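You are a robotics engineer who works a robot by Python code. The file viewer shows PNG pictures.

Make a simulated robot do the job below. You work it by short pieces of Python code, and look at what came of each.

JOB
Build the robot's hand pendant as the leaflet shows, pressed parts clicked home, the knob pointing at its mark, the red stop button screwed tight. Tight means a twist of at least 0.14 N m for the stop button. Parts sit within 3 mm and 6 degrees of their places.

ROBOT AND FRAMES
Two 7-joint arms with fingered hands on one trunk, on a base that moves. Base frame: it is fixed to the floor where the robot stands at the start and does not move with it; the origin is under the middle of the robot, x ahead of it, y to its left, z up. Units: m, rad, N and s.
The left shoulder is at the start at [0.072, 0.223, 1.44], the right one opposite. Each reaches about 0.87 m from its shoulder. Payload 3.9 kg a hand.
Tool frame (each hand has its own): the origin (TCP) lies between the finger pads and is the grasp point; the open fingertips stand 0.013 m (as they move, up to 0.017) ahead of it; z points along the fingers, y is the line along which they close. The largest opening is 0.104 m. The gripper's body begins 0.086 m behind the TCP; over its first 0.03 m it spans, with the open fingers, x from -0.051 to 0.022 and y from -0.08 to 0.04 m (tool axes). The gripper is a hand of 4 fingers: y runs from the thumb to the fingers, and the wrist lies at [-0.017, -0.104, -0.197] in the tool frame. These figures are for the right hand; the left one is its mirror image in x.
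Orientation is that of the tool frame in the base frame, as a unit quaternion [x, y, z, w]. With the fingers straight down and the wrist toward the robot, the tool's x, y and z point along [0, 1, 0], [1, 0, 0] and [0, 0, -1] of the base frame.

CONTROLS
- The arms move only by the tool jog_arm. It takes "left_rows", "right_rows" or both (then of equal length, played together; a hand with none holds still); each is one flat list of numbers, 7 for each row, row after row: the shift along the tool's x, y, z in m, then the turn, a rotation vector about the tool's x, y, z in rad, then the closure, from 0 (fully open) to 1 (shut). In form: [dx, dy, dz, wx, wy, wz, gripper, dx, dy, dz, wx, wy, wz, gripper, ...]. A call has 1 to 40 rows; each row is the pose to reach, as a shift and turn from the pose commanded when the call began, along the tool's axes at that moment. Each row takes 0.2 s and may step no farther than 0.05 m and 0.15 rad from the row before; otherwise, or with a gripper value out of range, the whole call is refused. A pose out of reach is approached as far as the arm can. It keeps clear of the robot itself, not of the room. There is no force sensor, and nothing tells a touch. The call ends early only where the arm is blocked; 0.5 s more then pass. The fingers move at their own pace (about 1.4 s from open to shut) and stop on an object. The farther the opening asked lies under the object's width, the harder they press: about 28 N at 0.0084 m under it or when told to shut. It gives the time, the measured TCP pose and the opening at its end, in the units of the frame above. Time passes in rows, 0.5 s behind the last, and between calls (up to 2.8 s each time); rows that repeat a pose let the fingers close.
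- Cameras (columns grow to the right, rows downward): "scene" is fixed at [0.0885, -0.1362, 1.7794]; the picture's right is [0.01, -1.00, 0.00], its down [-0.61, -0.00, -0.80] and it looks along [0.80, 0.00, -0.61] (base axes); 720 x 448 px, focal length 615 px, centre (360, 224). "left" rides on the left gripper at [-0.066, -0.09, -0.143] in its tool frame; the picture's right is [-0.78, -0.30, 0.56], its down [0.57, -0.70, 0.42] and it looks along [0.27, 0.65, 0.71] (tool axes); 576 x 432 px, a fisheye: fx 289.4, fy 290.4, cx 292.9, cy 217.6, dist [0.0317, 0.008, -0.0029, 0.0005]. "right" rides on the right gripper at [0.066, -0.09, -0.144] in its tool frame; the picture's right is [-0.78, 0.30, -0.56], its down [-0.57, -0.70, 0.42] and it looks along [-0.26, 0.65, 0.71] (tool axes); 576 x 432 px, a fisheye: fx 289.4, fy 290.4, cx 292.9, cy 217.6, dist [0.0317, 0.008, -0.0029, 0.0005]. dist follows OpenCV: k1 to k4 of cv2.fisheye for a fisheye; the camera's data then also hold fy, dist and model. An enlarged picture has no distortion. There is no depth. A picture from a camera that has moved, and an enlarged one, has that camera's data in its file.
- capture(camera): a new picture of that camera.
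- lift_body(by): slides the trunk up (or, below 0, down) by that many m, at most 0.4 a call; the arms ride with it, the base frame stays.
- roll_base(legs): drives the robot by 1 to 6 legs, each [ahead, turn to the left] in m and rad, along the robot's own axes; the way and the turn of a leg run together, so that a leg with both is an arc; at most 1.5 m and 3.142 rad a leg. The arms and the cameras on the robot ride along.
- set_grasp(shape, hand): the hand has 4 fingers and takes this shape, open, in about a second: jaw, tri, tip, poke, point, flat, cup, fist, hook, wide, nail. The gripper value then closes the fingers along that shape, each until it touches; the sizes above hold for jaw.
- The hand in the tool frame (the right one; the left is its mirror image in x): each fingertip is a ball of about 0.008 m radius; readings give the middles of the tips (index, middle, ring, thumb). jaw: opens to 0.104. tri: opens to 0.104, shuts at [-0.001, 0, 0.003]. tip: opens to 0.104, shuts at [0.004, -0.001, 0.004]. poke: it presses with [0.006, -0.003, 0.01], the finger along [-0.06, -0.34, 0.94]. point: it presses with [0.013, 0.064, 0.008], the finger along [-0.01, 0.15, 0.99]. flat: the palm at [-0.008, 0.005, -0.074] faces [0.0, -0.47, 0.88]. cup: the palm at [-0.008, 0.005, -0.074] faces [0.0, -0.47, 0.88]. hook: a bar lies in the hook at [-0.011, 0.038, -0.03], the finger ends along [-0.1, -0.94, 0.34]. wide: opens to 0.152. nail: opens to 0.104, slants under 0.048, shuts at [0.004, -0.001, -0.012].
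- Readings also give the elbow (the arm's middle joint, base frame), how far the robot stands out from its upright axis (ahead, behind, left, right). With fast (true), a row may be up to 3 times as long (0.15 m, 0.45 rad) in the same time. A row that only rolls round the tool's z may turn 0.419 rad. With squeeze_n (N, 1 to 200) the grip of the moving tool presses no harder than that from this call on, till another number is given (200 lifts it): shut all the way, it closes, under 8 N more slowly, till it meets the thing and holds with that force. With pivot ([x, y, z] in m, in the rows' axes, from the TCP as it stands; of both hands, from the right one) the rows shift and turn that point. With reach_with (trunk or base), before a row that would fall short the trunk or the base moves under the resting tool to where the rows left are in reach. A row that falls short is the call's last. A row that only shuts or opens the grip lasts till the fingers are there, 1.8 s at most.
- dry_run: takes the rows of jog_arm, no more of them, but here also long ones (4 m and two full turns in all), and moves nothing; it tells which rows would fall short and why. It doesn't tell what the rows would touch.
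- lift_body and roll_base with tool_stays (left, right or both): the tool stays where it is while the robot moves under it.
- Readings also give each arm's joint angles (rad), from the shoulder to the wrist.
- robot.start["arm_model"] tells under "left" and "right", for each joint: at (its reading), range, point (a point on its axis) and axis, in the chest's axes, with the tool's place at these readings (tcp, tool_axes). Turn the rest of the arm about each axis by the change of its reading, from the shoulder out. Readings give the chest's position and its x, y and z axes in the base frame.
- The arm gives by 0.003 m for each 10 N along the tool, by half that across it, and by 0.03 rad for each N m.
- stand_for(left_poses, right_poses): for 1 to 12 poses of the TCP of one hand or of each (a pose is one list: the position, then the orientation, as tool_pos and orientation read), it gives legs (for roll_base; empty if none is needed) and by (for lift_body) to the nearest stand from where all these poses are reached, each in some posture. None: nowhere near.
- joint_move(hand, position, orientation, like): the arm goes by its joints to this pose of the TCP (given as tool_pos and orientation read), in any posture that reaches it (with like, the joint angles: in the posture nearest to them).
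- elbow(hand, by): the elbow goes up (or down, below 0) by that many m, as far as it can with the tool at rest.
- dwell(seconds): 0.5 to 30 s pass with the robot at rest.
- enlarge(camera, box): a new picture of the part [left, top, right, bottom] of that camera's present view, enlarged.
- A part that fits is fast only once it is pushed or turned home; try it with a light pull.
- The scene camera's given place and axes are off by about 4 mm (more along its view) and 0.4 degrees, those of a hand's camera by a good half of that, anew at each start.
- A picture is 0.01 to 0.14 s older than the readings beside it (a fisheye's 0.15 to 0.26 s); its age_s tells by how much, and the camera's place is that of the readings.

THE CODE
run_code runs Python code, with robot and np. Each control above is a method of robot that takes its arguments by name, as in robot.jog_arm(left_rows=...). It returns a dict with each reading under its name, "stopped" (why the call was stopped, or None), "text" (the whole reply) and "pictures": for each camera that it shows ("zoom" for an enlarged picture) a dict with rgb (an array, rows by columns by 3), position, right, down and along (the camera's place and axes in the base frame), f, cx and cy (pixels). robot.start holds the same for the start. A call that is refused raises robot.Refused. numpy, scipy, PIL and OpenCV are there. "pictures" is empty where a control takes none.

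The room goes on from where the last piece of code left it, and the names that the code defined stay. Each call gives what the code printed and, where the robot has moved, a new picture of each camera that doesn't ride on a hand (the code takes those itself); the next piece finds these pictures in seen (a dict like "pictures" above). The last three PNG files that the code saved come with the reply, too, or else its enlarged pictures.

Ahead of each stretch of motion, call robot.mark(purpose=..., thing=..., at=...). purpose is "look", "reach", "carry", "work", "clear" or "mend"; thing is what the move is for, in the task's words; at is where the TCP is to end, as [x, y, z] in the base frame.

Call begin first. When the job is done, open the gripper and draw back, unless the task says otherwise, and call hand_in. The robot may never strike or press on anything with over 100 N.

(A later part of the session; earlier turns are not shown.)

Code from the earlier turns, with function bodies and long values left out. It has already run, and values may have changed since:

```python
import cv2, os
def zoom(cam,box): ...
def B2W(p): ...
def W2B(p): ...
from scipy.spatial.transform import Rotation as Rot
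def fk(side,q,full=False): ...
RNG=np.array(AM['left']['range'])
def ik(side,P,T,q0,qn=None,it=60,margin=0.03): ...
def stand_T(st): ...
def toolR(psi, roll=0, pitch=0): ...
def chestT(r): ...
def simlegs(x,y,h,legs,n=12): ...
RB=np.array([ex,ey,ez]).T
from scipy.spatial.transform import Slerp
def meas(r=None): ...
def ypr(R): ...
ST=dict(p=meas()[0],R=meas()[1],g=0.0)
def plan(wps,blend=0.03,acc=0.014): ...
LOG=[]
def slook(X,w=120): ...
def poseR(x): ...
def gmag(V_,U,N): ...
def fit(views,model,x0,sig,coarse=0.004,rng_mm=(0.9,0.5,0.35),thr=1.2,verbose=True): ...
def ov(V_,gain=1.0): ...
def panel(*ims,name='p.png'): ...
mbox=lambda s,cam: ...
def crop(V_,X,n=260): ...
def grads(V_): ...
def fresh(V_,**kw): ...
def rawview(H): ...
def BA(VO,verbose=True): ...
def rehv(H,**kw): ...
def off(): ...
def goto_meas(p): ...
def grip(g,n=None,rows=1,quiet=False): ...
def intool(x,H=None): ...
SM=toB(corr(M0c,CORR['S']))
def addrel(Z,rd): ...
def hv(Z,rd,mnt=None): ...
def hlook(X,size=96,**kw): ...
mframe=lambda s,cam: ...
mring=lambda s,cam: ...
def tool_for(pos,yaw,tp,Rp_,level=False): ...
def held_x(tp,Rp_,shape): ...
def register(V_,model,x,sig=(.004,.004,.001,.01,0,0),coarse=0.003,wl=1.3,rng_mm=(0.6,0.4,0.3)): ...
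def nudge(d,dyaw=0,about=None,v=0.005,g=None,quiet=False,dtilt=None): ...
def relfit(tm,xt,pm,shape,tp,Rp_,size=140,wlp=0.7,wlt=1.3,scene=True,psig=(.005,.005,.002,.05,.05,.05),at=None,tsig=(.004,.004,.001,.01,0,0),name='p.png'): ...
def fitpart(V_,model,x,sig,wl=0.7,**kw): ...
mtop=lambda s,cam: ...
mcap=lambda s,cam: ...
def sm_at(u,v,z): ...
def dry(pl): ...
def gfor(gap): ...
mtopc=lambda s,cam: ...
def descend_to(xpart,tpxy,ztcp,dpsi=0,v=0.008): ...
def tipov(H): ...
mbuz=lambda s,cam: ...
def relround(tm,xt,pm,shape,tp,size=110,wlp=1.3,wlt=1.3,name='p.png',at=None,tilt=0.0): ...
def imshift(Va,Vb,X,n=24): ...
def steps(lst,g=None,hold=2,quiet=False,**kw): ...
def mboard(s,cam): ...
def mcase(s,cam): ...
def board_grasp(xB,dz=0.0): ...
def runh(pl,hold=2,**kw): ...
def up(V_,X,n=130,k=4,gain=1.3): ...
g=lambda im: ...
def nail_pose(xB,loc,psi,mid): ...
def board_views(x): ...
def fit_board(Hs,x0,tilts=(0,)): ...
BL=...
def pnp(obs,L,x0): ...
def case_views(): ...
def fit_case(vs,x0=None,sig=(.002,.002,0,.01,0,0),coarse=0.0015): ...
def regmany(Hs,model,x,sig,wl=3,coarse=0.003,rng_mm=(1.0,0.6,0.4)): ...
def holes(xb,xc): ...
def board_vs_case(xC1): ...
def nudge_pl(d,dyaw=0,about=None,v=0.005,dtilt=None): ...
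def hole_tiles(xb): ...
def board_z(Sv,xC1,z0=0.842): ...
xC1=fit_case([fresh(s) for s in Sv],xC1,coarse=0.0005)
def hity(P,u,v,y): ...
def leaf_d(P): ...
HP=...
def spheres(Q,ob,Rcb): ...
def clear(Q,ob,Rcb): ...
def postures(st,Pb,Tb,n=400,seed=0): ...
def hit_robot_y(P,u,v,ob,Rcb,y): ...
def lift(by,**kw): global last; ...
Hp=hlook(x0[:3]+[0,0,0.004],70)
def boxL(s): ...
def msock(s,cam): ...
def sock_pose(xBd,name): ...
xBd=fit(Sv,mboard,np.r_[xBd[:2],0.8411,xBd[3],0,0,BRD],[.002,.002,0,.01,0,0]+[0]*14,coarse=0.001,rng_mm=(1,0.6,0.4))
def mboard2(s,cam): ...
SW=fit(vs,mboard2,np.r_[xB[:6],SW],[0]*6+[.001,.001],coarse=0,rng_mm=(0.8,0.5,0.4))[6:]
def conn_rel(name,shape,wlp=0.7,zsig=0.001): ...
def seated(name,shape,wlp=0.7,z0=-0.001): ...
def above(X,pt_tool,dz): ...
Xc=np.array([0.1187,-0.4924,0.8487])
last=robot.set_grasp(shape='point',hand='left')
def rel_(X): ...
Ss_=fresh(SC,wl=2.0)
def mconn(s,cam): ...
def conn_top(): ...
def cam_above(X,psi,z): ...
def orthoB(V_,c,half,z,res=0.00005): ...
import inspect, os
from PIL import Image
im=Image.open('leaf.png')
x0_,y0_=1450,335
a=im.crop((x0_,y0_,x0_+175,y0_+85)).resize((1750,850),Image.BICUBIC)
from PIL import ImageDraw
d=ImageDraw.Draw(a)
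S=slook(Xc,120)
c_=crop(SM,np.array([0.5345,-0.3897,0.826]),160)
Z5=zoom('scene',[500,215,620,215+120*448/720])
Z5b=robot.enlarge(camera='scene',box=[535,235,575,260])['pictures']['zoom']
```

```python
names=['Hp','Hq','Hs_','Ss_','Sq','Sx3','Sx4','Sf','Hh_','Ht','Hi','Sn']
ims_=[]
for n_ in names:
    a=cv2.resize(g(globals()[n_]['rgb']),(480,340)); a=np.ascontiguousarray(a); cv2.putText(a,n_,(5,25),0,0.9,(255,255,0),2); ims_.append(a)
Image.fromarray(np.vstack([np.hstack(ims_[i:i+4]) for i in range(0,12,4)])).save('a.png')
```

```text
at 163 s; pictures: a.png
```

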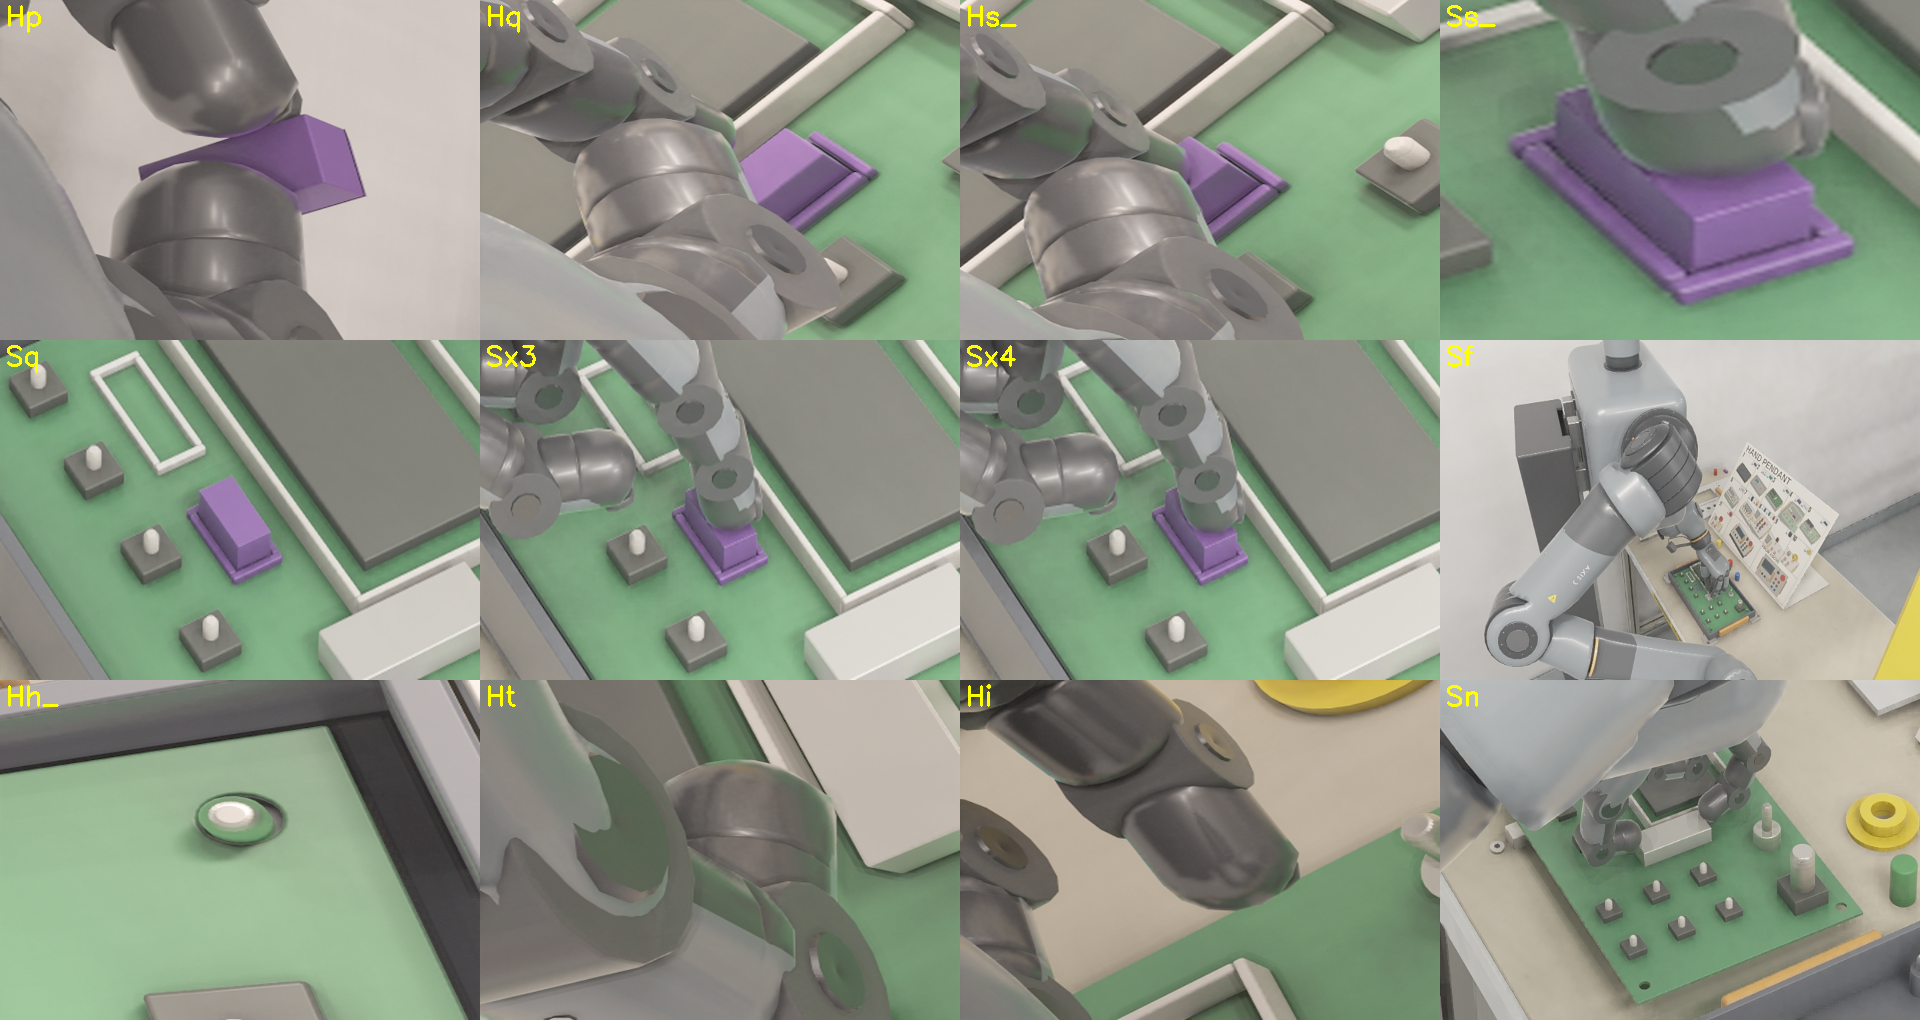

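```python
a=Hp['rgb']; print(a.shape)
Image.fromarray(g(cv2.resize(a[110:300,300:480],None,fx=6,fy=6,interpolation=cv2.INTER_CUBIC))).save('a.png')
Image.fromarray(g(cv2.resize(Ss_['rgb'],None,fx=2,fy=2,interpolation=cv2.INTER_CUBIC))).save('b.png')
c_=crop(SM,np.array([0.535,-0.017,0.826]),100); Image.fromarray(g(cv2.resize(c_['rgb'],None,fx=9,fy=9,interpolation=cv2.INTER_CUBIC))).save('z.png')
```

```text
(576, 576, 3)
at 163 s; pictures: a.png, b.png, z.png
```

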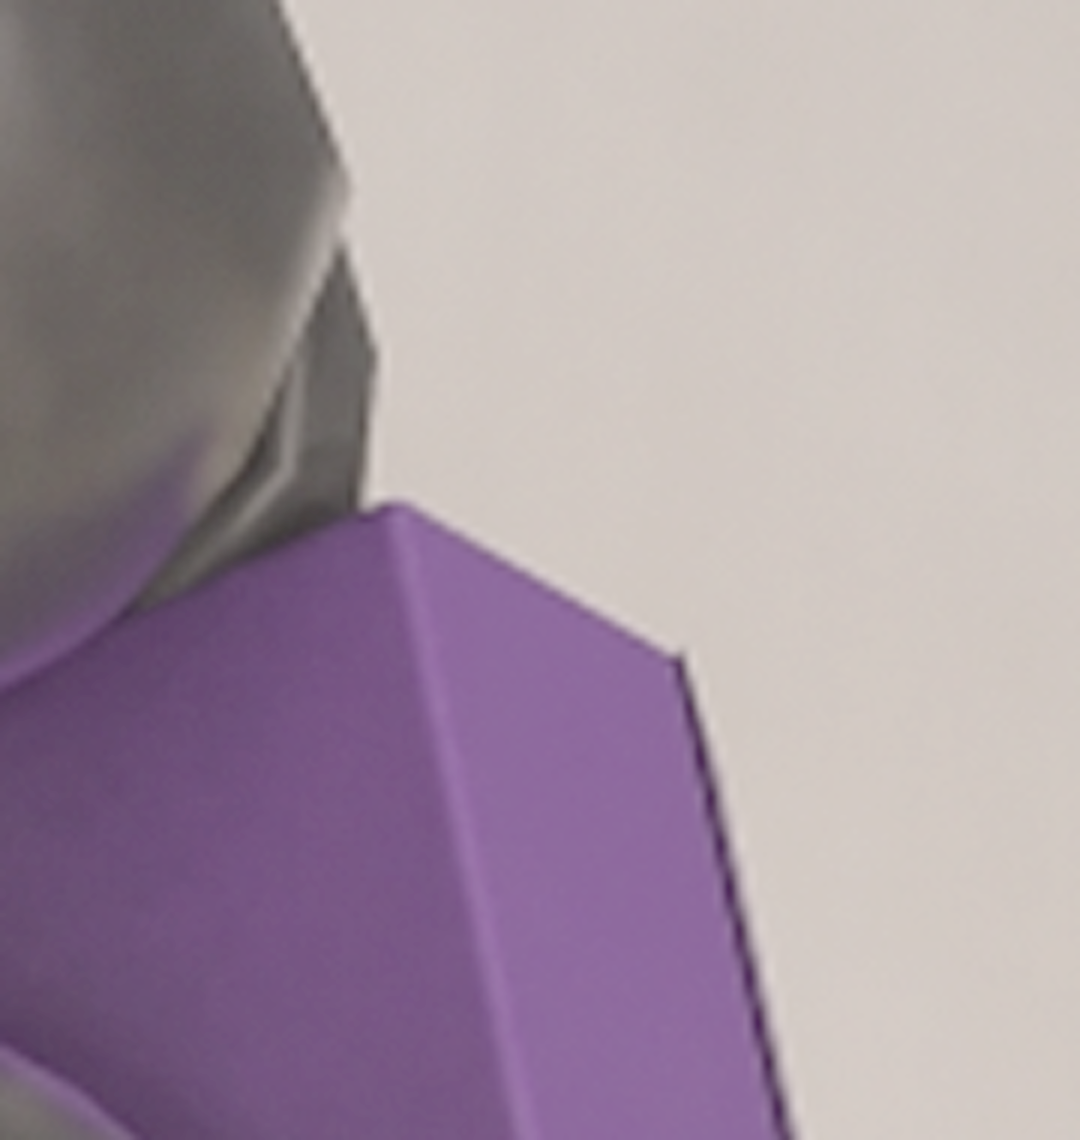

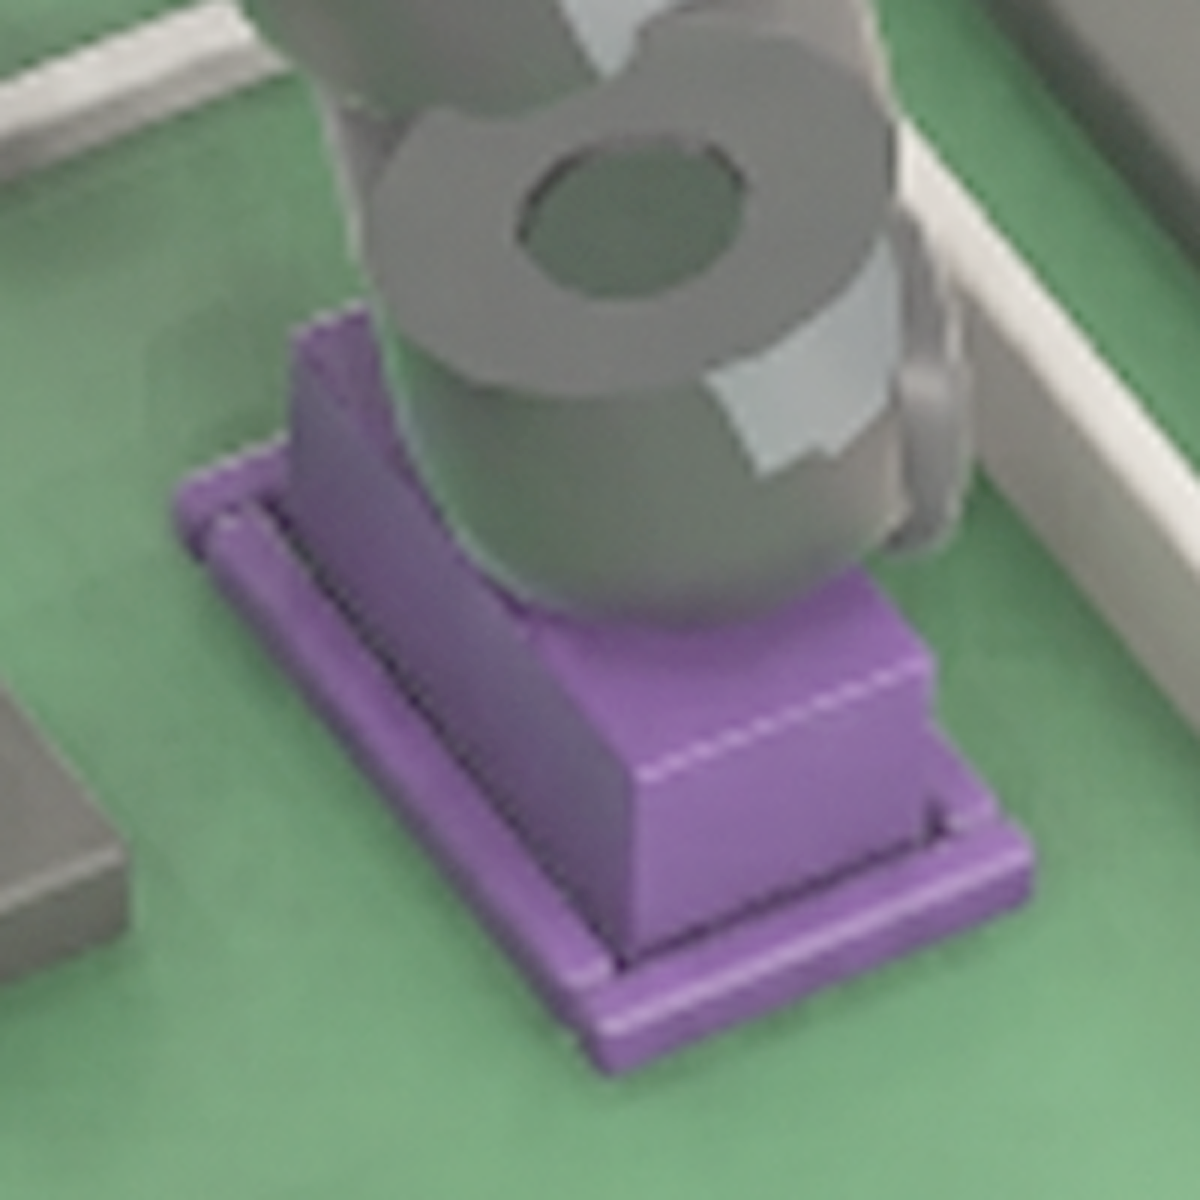

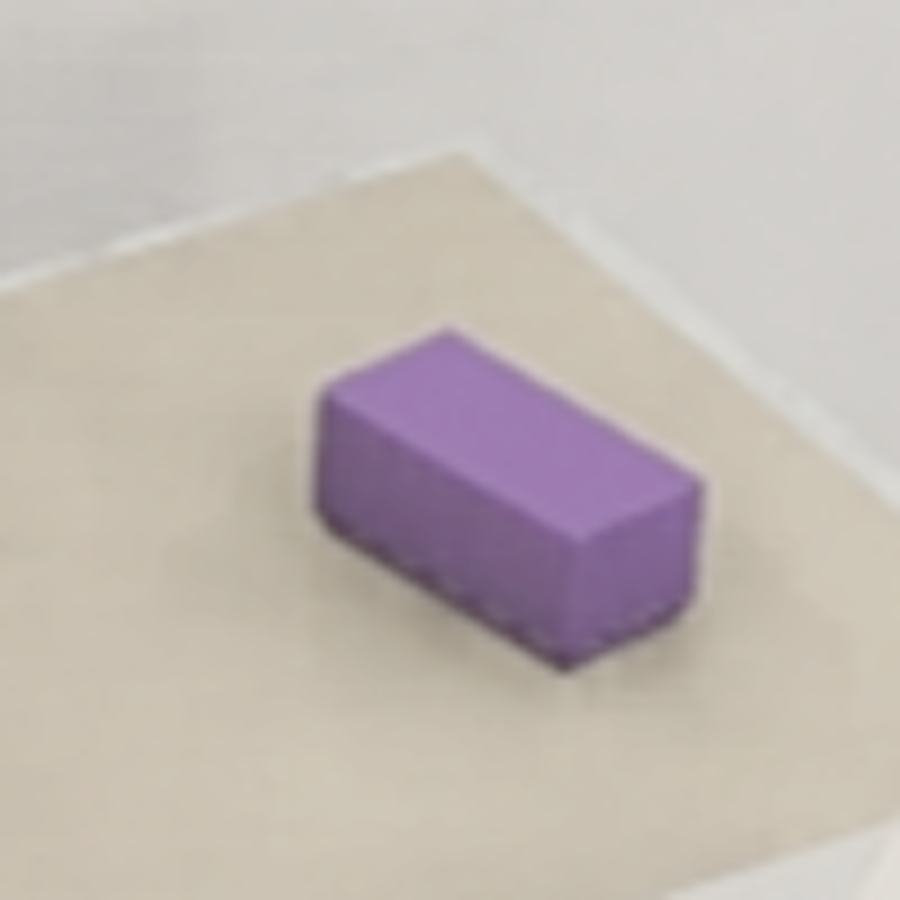

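```python
from scipy.optimize import least_squares, minimize
from scipy.ndimage import map_coordinates, gaussian_filter
imgs=[robot.enlarge(camera='scene',box=[535,235,575,260])['pictures']['zoom']['rgb'].astype(float) for _ in range(3)]
I5=np.mean(imgs,0); I5=cv2.resize(I5,(1440,896),interpolation=cv2.INTER_CUBIC)
G5=I5.mean(2); D5=gaussian_filter(G5,1.5)-gaussian_filter(G5,6)
# hand-picked correspondences (board-local mm -> px in the 1440x896 picture)
pts=[((-44,98.8,3.8),(371,394)),((-44,69.2,3.8),(441,480)),((-44,39.6,3.8),(513,567)),((-44,10,3.8),(586,654)),((3.7,-47.8,3.8),(843,732)),((-26.1,-47.8,3.8),(770,790)),((-56,-47.8,3.8),(697,849)),((3.7,-79.6,3.8),(923,827)),
     ((21.9,-24.1,9),(836,612)),((21.9,-6.1,9),(794,562)),((-21.9,-24.1,9),(731,697)),((-21.9,-6.1,9),(686,647)),((-21.9,-24.1,0),(717,717)),((-21.9,-6.1,0),(673,665)),((45.7,-90,29.5),(1092,716)),((49.9,-39.9,23.5),(966,572))]
X=np.array([p for p,_ in pts],float); U=np.array([u for _,u in pts],float)
A=np.linalg.lstsq(np.c_[X,np.ones(len(X))],U,rcond=None)[0]; print(A.round(3), (np.c_[X,np.ones(len(X))]@A-U).round(1).T)
def pr5(P,th): 
    h=np.c_[P,np.ones(len(P))]; return (h@th[:8].reshape(4,2))/(1+P@th[8:11])[:,None]
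def seg(a,b,n=12): return np.linspace(a,b,n+2)[1:-1]
def toprect(cx,cy,lx,ly,z):
    c=np.array([[cx-lx/2,cy-ly/2,z],[cx-lx/2,cy+ly/2,z],[cx+lx/2,cy+ly/2,z],[cx+lx/2,cy-ly/2,z]]); return [seg(c[i],c[(i+1)%4]) for i in range(4)]
E=[]
for n_ in('s1','s2','s3','s4','xL','xR','yL','zL'):
    E+=toprect(BL[n_][0],BL[n_][1],12.2,12.2,3.8)[:3]+toprect(BL[n_][0],BL[n_][1],12.2,12.2,0)[:1]
E+=(toprect(0,-15.1,43.8,18,9.0)[:3]+toprect(0,-15.1,43.8,18,0)[:1])*3
E+=toprect(23.9,54.7,62.6,114.4,0)[:1]*3
P5=np.vstack(E)
th=np.r_[A.ravel(),0,0,0]; sc=np.r_[[.02]*6,1,1,5e-5,5e-5,1e-9]
def cost(z):
    u=pr5(P5,th+z*sc); return map_coordinates(D5,[u[:,1],u[:,0]],order=1).mean()
r_=minimize(cost,np.zeros(11),method='Powell'); th2=th+r_.x*sc; print(r_.fun,th2.round(4))
for nm,cy,ly in(('purple',34.6,19.8),('white',79.6,31.9)):
    zs_=np.arange(5,13,0.25); 
    for e in(0,):
        v=[map_coordinates(D5,pr5(toprect(-22.1,cy,9.9,ly,z)[e],th2).T[::-1],order=1).mean() for z in zs_]; print(nm,e,zs_[np.argmin(v)],np.round(v,0))
ov=np.ascontiguousarray(cv2.resize(I5[330:760,320:900].clip(0,255).astype(np.uint8),None,fx=3,fy=3,interpolation=cv2.INTER_CUBIC))
def dr(P,col):
    for u in pr5(P,th2): cv2.circle(ov,(int(round((u[0]-320+0.5)*3)),int(round((u[1]-330+0.5)*3))),1,col,-1)
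dr(P5,(255,255,0))
for cy,ly in((34.6,19.8),(79.6,31.9)):
    dr(np.vstack(toprect(-22.1,cy,9.9,ly,8)),(0,255,255)); dr(np.vstack(toprect(-22.1,cy,9.9,ly,9.8)),(255,0,0)); dr(toprect(-22.1,cy,14.7,ly+4.8,0)[0],(0,255,0))
Image.fromarray(ov).save('a.png')
```

```text
[[  2.43   -1.967]
 [ -2.444  -2.948]
 [  1.619  -2.218]
 [711.066 605.54 ]] [[-2.1  0.2  0.5 -0.2  0.   0.6  0.9 -2.3  1.8 -0.2  0.3  1.3 -0.3 -0.3 -2.2  1.9]
 [-1.6 -0.3 -0.1  0.2 -1.3 -0.6 -0.8 -2.5  1.5 -1.5  2.7 -0.4  2.7  1.6 -0.5  0.9]]
-15.562919719735584 [  2.3553  -2.0291  -2.3523  -2.8581   1.0114  -2.6627 711.0799 605.9438  -0.0001   0.0002  -0.0004]
purple 0 9.75 [ 13.  14.  14.  14.  14.  14.  13.  12.  10.   8.   5.   2.  -1.  -4.  -8. -11. -13. -15. -16. -17. -16. -14. -12.  -9.  -6.  -3.   0.   3.   5.
   7.   8.   8.]
white 0 9.75 [ 24.  25.  26.  27.  27.  26.  25.  23.  20.  17.  12.   7.   1.  -6. -13. -19. -25. -29. -33. -34. -33. -31. -26. -21. -15.  -8.  -1.   4.   9.
  13.  16.  17.]
at 163 s; pictures: a.png
```

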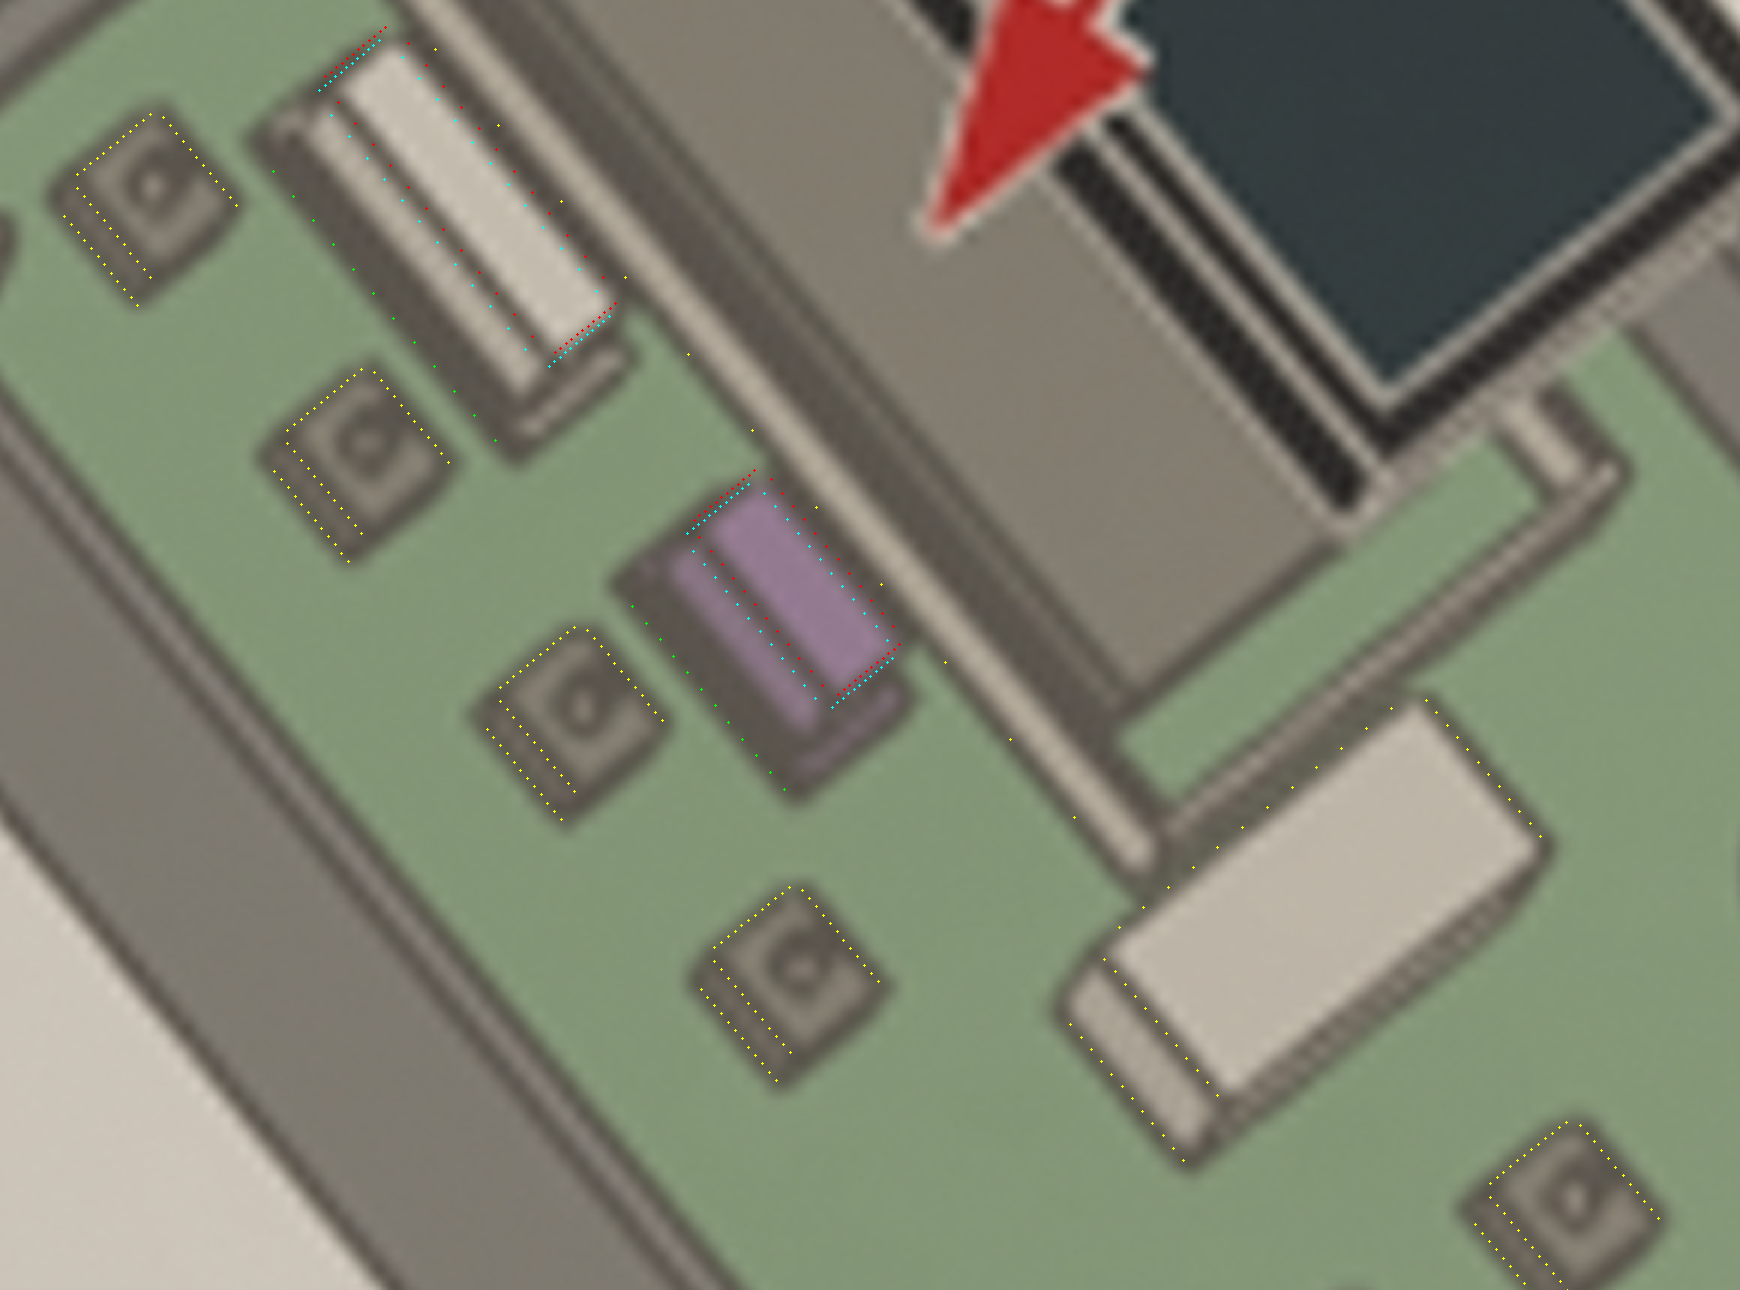

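```python
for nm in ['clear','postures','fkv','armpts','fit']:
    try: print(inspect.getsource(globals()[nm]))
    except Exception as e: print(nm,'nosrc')
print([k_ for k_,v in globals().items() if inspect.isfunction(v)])
print(RNG, RB, B2W([0,0,0]))
```

```text
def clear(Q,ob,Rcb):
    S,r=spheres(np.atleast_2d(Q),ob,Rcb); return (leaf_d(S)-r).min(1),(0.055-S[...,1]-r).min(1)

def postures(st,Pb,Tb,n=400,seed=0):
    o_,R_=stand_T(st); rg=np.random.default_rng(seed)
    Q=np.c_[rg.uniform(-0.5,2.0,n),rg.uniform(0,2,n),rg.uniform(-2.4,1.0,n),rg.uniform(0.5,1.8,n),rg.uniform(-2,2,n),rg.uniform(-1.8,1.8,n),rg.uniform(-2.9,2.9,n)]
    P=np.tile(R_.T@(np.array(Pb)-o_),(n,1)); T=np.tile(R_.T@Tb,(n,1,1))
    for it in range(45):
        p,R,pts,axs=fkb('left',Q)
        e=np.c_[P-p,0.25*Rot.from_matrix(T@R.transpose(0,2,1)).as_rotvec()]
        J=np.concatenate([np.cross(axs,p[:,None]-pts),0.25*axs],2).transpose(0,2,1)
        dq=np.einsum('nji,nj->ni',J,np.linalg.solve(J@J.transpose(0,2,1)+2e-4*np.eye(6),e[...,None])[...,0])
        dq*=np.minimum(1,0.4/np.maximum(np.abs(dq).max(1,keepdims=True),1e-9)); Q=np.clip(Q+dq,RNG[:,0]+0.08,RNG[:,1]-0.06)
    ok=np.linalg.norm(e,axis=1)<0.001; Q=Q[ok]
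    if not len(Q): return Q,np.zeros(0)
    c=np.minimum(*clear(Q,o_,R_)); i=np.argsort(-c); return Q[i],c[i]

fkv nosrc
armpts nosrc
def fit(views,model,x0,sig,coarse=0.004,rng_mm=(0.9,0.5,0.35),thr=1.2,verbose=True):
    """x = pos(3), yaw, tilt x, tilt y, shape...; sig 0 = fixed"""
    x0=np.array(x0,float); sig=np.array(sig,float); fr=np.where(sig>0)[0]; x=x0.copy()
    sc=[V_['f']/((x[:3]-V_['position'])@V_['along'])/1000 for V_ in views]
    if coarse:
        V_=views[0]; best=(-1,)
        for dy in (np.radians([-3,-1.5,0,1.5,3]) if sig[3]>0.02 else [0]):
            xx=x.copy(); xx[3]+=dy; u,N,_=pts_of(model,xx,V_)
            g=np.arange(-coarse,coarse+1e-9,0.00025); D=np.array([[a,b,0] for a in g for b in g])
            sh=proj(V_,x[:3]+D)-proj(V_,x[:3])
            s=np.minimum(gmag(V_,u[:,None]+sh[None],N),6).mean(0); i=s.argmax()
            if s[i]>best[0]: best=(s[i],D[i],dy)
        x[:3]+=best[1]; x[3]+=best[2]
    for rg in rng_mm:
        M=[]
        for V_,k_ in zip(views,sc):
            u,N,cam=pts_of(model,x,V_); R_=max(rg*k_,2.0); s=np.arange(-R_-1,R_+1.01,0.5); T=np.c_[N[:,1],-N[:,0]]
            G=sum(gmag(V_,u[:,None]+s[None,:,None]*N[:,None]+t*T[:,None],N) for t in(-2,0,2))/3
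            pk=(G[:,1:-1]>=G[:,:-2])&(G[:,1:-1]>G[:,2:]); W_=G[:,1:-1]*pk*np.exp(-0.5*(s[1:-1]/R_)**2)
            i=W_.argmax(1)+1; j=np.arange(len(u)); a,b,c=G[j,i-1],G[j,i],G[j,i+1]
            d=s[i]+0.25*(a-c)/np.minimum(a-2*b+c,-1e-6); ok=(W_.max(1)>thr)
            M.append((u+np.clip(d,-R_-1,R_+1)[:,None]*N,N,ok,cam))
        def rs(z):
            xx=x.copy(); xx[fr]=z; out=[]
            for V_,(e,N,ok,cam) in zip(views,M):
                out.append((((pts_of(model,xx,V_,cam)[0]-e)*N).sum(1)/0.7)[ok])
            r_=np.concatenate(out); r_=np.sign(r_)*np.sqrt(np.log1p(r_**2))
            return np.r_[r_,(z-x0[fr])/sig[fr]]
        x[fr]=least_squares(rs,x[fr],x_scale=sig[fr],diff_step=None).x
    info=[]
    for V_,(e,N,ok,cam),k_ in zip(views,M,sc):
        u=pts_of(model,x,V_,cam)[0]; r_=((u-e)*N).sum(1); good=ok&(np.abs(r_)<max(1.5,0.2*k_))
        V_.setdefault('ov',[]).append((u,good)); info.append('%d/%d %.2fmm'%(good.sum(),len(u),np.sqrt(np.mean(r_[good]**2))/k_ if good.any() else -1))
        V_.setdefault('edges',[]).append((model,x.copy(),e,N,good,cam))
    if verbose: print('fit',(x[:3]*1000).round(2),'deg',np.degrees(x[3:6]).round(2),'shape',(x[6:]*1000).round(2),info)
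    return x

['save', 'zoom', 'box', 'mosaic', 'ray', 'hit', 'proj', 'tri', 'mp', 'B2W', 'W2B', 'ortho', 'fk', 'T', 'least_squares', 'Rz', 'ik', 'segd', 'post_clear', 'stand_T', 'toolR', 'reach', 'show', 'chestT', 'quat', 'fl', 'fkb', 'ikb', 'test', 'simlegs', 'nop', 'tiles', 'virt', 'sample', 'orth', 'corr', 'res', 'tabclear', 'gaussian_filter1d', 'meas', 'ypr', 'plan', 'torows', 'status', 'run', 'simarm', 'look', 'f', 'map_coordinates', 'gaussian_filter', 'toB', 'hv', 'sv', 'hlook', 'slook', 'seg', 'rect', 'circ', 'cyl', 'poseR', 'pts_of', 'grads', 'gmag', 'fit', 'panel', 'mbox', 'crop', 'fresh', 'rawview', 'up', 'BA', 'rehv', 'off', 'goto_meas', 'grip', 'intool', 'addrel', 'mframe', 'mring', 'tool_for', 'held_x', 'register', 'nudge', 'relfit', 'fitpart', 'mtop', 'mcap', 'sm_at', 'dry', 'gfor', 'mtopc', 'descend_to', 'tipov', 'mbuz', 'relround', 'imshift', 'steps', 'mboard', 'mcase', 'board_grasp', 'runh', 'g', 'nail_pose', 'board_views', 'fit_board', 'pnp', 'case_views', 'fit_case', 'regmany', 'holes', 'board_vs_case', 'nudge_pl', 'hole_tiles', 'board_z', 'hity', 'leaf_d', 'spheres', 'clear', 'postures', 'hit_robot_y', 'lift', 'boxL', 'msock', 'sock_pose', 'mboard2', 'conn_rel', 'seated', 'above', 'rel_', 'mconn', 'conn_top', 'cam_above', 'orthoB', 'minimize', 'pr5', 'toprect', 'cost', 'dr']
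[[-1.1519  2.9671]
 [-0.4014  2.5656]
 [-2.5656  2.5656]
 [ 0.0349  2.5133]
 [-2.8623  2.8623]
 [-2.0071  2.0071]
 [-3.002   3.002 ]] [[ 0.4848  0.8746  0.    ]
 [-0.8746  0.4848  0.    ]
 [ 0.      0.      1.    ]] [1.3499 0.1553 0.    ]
at 163 s; pictures: none, as the robot has not moved
```

```python
import linecache
L_=linecache.cache['code28'][2]; i_=[i for i,l_ in enumerate(L_) if l_.startswith('def seg(')][0]
src=''.join(L_[i_:i_+3]); print(src)
j_=i_+1
while L_[j_].startswith(' '): j_+=1
exec(''.join(L_[i_:j_]))
print(seg([0,0,0],[1,0,0],3))
print(HP)
# were any other names of mine clobbered?  (E, A, U, X, th, sc, pts, cost, dr, ov, d, a, b)
print(type(ov))
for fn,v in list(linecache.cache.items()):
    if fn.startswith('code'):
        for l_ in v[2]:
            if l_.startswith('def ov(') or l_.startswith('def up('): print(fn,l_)
```

```text
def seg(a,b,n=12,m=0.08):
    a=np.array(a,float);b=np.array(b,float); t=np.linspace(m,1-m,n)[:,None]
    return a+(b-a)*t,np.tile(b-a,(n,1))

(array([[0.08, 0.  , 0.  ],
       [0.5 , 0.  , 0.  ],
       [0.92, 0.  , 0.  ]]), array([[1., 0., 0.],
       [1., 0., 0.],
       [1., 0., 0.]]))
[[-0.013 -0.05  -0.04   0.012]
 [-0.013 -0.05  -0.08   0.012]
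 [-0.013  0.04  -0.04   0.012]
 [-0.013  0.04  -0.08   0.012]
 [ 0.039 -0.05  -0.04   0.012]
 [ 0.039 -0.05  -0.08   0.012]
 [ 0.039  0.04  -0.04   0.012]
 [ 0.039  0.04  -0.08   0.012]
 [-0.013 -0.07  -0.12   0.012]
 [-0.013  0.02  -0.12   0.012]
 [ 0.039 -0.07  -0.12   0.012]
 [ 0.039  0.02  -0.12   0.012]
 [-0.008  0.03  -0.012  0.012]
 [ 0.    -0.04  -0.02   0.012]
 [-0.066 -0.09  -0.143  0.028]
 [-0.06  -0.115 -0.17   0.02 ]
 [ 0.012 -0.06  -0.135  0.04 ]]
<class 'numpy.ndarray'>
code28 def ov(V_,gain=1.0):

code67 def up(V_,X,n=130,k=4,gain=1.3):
at 163 s; pictures: none, as the robot has not moved
```

```python
import re
def alldefs():
    D={}
    for fn in sorted([f_ for f_ in linecache.cache if re.match(r'code\d+$',f_)],key=lambda s:int(s[4:])):
        L_=linecache.cache[fn][2]
        for i,l_ in enumerate(L_):
            m_=re.match(r'def (\w+)\(',l_)
            if m_:
                j=i+1
                while j<len(L_) and L_[j].startswith(' '): j+=1
                D[m_.group(1)]=(fn,''.join(L_[i:j]))
    return D
DD=alldefs()
bad=[n_ for n_ in DD if not callable(globals().get(n_))]; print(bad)
exec(DD['ov'][1]); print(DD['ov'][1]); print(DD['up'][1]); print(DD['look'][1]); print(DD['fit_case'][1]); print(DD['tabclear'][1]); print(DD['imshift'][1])
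```

```text
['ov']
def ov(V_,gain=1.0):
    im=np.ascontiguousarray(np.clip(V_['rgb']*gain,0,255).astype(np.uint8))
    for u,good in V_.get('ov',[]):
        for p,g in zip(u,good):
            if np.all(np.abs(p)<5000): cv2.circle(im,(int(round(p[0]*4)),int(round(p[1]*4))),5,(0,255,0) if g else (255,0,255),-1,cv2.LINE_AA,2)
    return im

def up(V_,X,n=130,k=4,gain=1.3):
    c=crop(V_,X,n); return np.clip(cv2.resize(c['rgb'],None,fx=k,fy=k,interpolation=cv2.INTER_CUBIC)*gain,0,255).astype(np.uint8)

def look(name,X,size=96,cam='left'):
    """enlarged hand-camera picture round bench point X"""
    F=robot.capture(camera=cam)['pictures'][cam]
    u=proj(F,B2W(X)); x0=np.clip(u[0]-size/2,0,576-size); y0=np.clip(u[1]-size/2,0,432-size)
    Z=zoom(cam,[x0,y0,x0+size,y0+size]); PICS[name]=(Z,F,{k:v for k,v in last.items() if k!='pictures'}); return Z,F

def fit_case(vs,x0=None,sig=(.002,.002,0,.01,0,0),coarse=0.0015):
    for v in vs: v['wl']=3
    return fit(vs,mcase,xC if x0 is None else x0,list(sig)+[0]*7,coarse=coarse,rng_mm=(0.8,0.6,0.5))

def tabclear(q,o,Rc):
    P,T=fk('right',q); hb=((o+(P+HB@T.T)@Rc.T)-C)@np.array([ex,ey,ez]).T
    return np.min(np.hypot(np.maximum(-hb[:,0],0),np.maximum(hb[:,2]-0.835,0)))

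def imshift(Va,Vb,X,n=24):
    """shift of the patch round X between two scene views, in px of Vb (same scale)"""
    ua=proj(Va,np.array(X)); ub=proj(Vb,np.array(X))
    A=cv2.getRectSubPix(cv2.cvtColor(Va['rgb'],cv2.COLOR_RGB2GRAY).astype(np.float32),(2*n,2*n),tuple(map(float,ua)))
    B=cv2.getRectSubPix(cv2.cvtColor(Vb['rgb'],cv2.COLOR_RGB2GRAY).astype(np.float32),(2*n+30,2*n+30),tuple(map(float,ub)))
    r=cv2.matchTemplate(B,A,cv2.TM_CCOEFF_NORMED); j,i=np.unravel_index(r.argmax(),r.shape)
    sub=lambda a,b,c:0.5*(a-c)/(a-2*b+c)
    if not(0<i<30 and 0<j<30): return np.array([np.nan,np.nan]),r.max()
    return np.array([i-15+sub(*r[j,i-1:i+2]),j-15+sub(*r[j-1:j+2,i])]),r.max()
at 163 s; pictures: none, as the robot has not moved
```

```python
np.set_printoptions(linewidth=200,suppress=True)
for (s0,r0),(s1,r1) in zip(LOG[:-1],LOG[1:]):
    p0,R0_=meas(r0); p1,R1_=meas(r1)
    if np.linalg.norm(p1-p0)<0.12 or np.abs(np.array(r0['chest position'])-r1['chest position']).max()>0.01: continue
    o_,Rc_=chestT(r1); q=np.array(r0['left_joint angles']); sl=Slerp([0,1],Rot.from_matrix([R0_,R1_]))
    for t in np.linspace(0,1,21)[1:]:
        q,e1,e2=ik('left',Rc_.T@(B2W(p0+t*(p1-p0))-o_),Rc_.T@RB@sl(t).as_matrix(),q,it=15)
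    el=W2B(o_+Rc_@fk('left',q,True)[2][3])
    print(r1['time_s'],p1.round(2),'real',np.round(r1['left_joint angles'],2),'sim',q.round(2),'elbow err',(W2B(r1['left_elbow'])-el).round(3))
XW=np.array([0.5345,-0.3897,0.8215])
for st in [(-0.023,-0.593,-25,1.36),(-0.023,-0.593,-25,1.40),(0.0,-0.60,-25,1.38),(0.02,-0.60,-28,1.38),(-0.023,-0.593,-25,1.32)]:
    Q,c=postures(st,XW+[0.004,0,0],toolR(-161)); print(st,len(Q))
    if len(Q):
        o_,R_=stand_T(st)
        for i in np.linspace(0,len(Q)-1,8).astype(int)[:4]: print('   ',Q[i].round(2),c[i].round(3),(o_+R_@fk('left',Q[i],True)[2][3]).round(3))
```

```text
32.8 [ 0.14 -0.47  0.85] real [-0.76  0.16 -0.61  1.76 -0.91 -0.59  1.07] sim [-0.97 -0.35 -0.39  1.77 -0.73 -0.35  0.34] elbow err [ 0.02   0.142 -0.034]
45.4 [ 0.4  -0.08  0.93] real [-0.11  1.22 -0.59  1.43  0.64 -0.29  0.79] sim [-0.13  1.19 -0.52  1.44  0.67 -0.32  0.71] elbow err [0.004 0.001 0.006]
56.7 [ 0.14 -0.59  0.85] real [-0.25  0.49 -1.08  1.72 -0.51 -0.67  0.86] sim [-0.19  0.54 -1.15  1.73 -0.52 -0.69  0.97] elbow err [-0.022 -0.013 -0.001]
68.0 [ 0.12 -0.28  0.86] real [-0.85  0.75 -0.42  1.83 -0.76 -0.29  1.32] sim [-0.86  0.75 -0.42  1.83 -0.74 -0.29  1.29] elbow err [ 0.001  0.003 -0.002]
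104.5 [ 0.18 -0.62  0.89] real [ 0.46  0.67 -1.58  1.84 -0.03 -0.82  0.81] sim [ 0.51  0.68 -1.62  1.85 -0.03 -0.82  0.86] elbow err [-0.011  0.003 -0.005]
124.5 [ 0.54 -0.02  0.99] real [ 0.61  1.17 -1.18  0.96  0.94 -0.47  1.08] sim [ 0.63  1.19 -1.23  0.98  0.94 -0.45  1.13] elbow err [ 0.001 -0.005 -0.005]
163.2 [ 0.23 -0.45  0.89] real [ 0.05  0.98 -1.27  1.91 -0.44 -0.85  1.62] sim [ 0.06  0.99 -1.28  1.91 -0.44 -0.85  1.63] elbow err [-0.002  0.    -0.001]
(-0.023, -0.593, -25, 1.36) 265
    [ 1.07  0.9  -2.49  0.76 -0.09  1.24  0.1 ] 0.046 [ 0.414 -0.353  1.279]
    [ 0.92  0.99 -1.69  0.97  2.32 -1.28 -2.55] 0.046 [ 0.405 -0.33   1.274]
    [ 0.86  0.96 -1.92  0.66 -0.58  1.34  0.24] 0.044 [ 0.394 -0.325  1.252]
    [ 0.75  0.95 -1.59  0.62 -0.84  1.4   0.29] 0.03 [ 0.383 -0.318  1.236]
(-0.023, -0.593, -25, 1.4) 279
    [ 0.84  0.8  -1.62  0.67  2.29 -1.34 -2.65] 0.046 [ 0.395 -0.366  1.268]
    [ 0.87  0.73 -2.48  0.42  0.01  1.35  0.07] 0.045 [ 0.388 -0.369  1.255]
    [ 0.78  0.73 -2.08  0.3  -0.36  1.41  0.12] 0.034 [ 0.376 -0.365  1.238]
    [ 0.7   0.7  -1.64  0.2  -0.78  1.48  0.14] 0.022 [ 0.368 -0.373  1.226]
(0.0, -0.6, -25, 1.38) 272
    [ 1.04  0.91 -2.49  0.82 -0.09  1.17  0.08] 0.046 [ 0.434 -0.353  1.295]
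    [ 0.69  1.02 -1.35  1.06  2.04 -1.31 -2.46] 0.046 [ 0.401 -0.306  1.266]
    [ 0.98  0.94 -2.33  0.79 -0.23  1.19  0.13] 0.046 [ 0.428 -0.343  1.288]
    [ 0.69  0.97 -1.56  0.68 -0.87  1.35  0.3 ] 0.041 [ 0.396 -0.313  1.25 ]
(0.02, -0.6, -28, 1.38) 268
    [ 0.59  1.11 -1.49  0.87 -0.89  1.27  0.34] 0.046 [ 0.416 -0.294  1.264]
    [ 0.72  1.12 -1.77  0.9  -0.69  1.2   0.29] 0.046 [ 0.43  -0.304  1.28 ]
    [ 1.05  1.02 -2.49  1.   -0.11  1.06  0.07] 0.045 [ 0.464 -0.35   1.315]
    [ 0.86  1.1  -2.08  0.94 -0.46  1.13  0.21] 0.04 [ 0.445 -0.319  1.296]
(-0.023, -0.593, -25, 1.32) 253
    [ 1.19  1.01 -2.49  0.94 -0.18  1.21  0.15] 0.046 [ 0.421 -0.338  1.282]
    [ 1.11  1.06 -2.28  0.91 -0.35  1.25  0.22] 0.046 [ 0.413 -0.322  1.272]
    [ 0.94  1.1  -1.91  0.87 -0.63  1.32  0.31] 0.045 [ 0.398 -0.302  1.251]
    [ 0.79  1.1  -1.58  0.83 -0.87  1.4   0.37] 0.028 [ 0.385 -0.291  1.231]
at 163 s; pictures: none, as the robot has not moved
```

```python
def cur_stand(r=None):
    r=r or last; o_,Rc_=chestT(r); p=W2B(o_); Rb=RB.T@Rc_; return np.array([p[0],p[1],np.degrees(np.arctan2(Rb[1,0],Rb[0,0])),p[2]])
def simq(pl,q,st):
    o_,R_=stand_T(st); Q=[];Er=[]
    for p,R,_ in pl:
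        q,e1,e2=ik('left',R_.T@(p-o_),R_.T@R,q,it=15); Q.append(q); Er.append(e1+0.25*e2)
    return np.array(Q),np.array(Er)
def plan_from(p,R,g0,wps,**kw):
    sv_=dict(ST); ST.update(p=np.array(p,float),R=R,g=g0)
    try: return plan(wps,**kw)
    finally: ST.update(sv_)
def report(pl,q,st,every=2):
    Q,Er=simq(pl,q,st); o_,R_=stand_T(st); c,w=clear(Q,o_,R_)
    mg=np.minimum(Q-RNG[:,0],RNG[:,1]-Q).min(1); dq=np.abs(np.diff(np.vstack([q,Q]),axis=0)).max(1)
    if every:
        for i in list(range(0,len(pl)-1,every))+[len(pl)-1]:
            print(i,pl[i][0].round(3),ypr(pl[i][1])[0].round(0),Q[i].round(2),'leaf %.3f wall %.3f err %.4f dq %.2f'%(c[i],w[i],Er[i],dq[i]),(o_+R_@fk('left',Q[i],True)[2][3]).round(2))
    print('rows',len(pl),'min leaf %.3f wall %.3f margin %.2f maxerr %.4f maxdq %.2f'%(c.min(),w.min(),mg.min(),Er.max(),dq.max()),'end',Q[-1].round(2))
    return Q
def ride(p,R,st0,st1):
    o0,R0_=stand_T(st0); o1,R1_=stand_T(st1); return o1+R1_@R0_.T@(p-o0),R1_@R0_.T@R
st0=cur_stand(); print(st0); q0=np.array(last['left_joint angles'])
LEG=[0.13,np.radians(-15.2)]
e_=simlegs(st0[0],st0[1],np.radians(st0[2]),[LEG])[-1]; stF=np.array([e_[0],e_[1],np.degrees(e_[2]),1.35]); print(stF)
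# over the top
pl1=plan([((0.20,-0.44,0.93),toolR(-20),0,0.04),((0.22,-0.27,1.21),toolR(-80),0,0.045)])
Q1=report(pl1,q0,st0,3)
p1,R1_=ride(pl1[-1][0],pl1[-1][1],st0,stF); print(p1,ypr(R1_))
pl2=plan_from(p1,R1_,0,[((0.56,-0.385,1.13),toolR(-161),0.6,0.045),((0.555,-0.385,0.95),toolR(-161),0.7,0.04),((0.538,-0.39,0.87),toolR(-161),0.75,0.03)])
Q2=report(pl2,Q1[-1],stF,2)
```

```text
[-0.1466 -0.5549 -9.7443  1.4392]
[ -0.0228  -0.5935 -24.9443   1.35  ]
0 [ 0.217 -0.447  0.897] -16.0 [ 0.04  1.02 -1.27  1.96 -0.45 -0.85  1.61] leaf 0.078 wall 0.104 err 0.0000 dq 0.05 [ 0.02 -0.12  1.27]
3 [ 0.204 -0.407  0.984] -32.0 [ 0.04  1.44 -1.24  2.28 -0.4  -0.64  1.5 ] leaf 0.127 wall 0.054 err 0.0000 dq 0.19 [ 0.02 -0.07  1.38]
6 [ 0.211 -0.344  1.088] -54.0 [ 1.18  2.04 -2.23  2.38 -0.56  0.01  1.53] leaf 0.171 wall 0.057 err 0.0000 dq 1.15 [-0.   -0.07  1.53]
9 [ 0.218 -0.285  1.185] -75.0 [ 1.07  2.31 -1.81  2.29 -0.6   0.7   1.44] leaf 0.220 wall 0.075 err 0.0000 dq 0.19 [-0.07 -0.09  1.57]
11 [ 0.22 -0.27  1.21] -80.0 [ 1.1   2.34 -1.75  2.23 -0.59  0.86  1.4 ] leaf 0.235 wall 0.077 err 0.0000 dq 0.05 [-0.08 -0.09  1.57]
rows 12 min leaf 0.078 wall 0.046 margin 0.13 maxerr 0.0000 maxdq 1.15 end [ 1.1   2.34 -1.75  2.23 -0.59  0.86  1.4 ]
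[ 0.4056 -0.4147  1.1208] [-95.2   0.    0. ]
0 [ 0.411 -0.414  1.121] -97.0 [ 1.1   2.32 -1.74  2.2  -0.59  0.89  1.38] leaf 0.054 wall 0.150 err 0.0000 dq 0.03 [ 0.17 -0.17  1.48]
2 [ 0.438 -0.408  1.123] -109.0 [ 1.13  2.17 -1.7   2.04 -0.6   1.05  1.27] leaf 0.043 wall 0.151 err 0.0000 dq 0.10 [ 0.21 -0.17  1.47]
4 [ 0.474 -0.401  1.125] -124.0 [ 1.15  1.99 -1.65  1.82 -0.64  1.27  1.11] leaf 0.037 wall 0.161 err 0.0000 dq 0.11 [ 0.26 -0.18  1.45]
6 [ 0.511 -0.395  1.127] -140.0 [ 1.18  1.81 -1.61  1.59 -0.71  1.49  0.93] leaf 0.045 wall 0.179 err 0.0000 dq 0.11 [ 0.31 -0.2   1.43]
8 [ 0.547 -0.388  1.129] -155.0 [ 1.22  1.64 -1.59  1.36 -0.82  1.69  0.72] leaf 0.067 wall 0.206 err 0.0000 dq 0.11 [ 0.35 -0.22  1.41]
10 [ 0.559 -0.385  1.08 ] -161.0 [ 1.17  1.53 -1.62  1.25 -0.86  1.67  0.58] leaf 0.055 wall 0.222 err 0.0000 dq 0.06 [ 0.37 -0.24  1.39]
12 [ 0.556 -0.385  1.001] -161.0 [ 1.06  1.41 -1.66  1.16 -0.84  1.54  0.51] leaf 0.043 wall 0.236 err 0.0000 dq 0.06 [ 0.38 -0.25  1.36]
14 [ 0.551 -0.386  0.932] -161.0 [ 0.96  1.28 -1.69  1.04 -0.82  1.45  0.44] leaf 0.064 wall 0.252 err 0.0000 dq 0.06 [ 0.39 -0.27  1.32]
16 [ 0.54  -0.389  0.88 ] -161.0 [ 0.89  1.18 -1.7   0.94 -0.8   1.38  0.39] leaf 0.054 wall 0.266 err 0.0000 dq 0.05 [ 0.39 -0.28  1.29]
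17 [ 0.538 -0.39   0.87 ] -161.0 [ 0.87  1.16 -1.7   0.92 -0.79  1.37  0.38] leaf 0.052 wall 0.269 err 0.0000 dq 0.02 [ 0.39 -0.29  1.28]
rows 18 min leaf 0.037 wall 0.150 margin 0.25 maxerr 0.0000 maxdq 0.11 end [ 0.87  1.16 -1.7   0.92 -0.79  1.37  0.38]
at 163 s; pictures: none, as the robot has not moved
```

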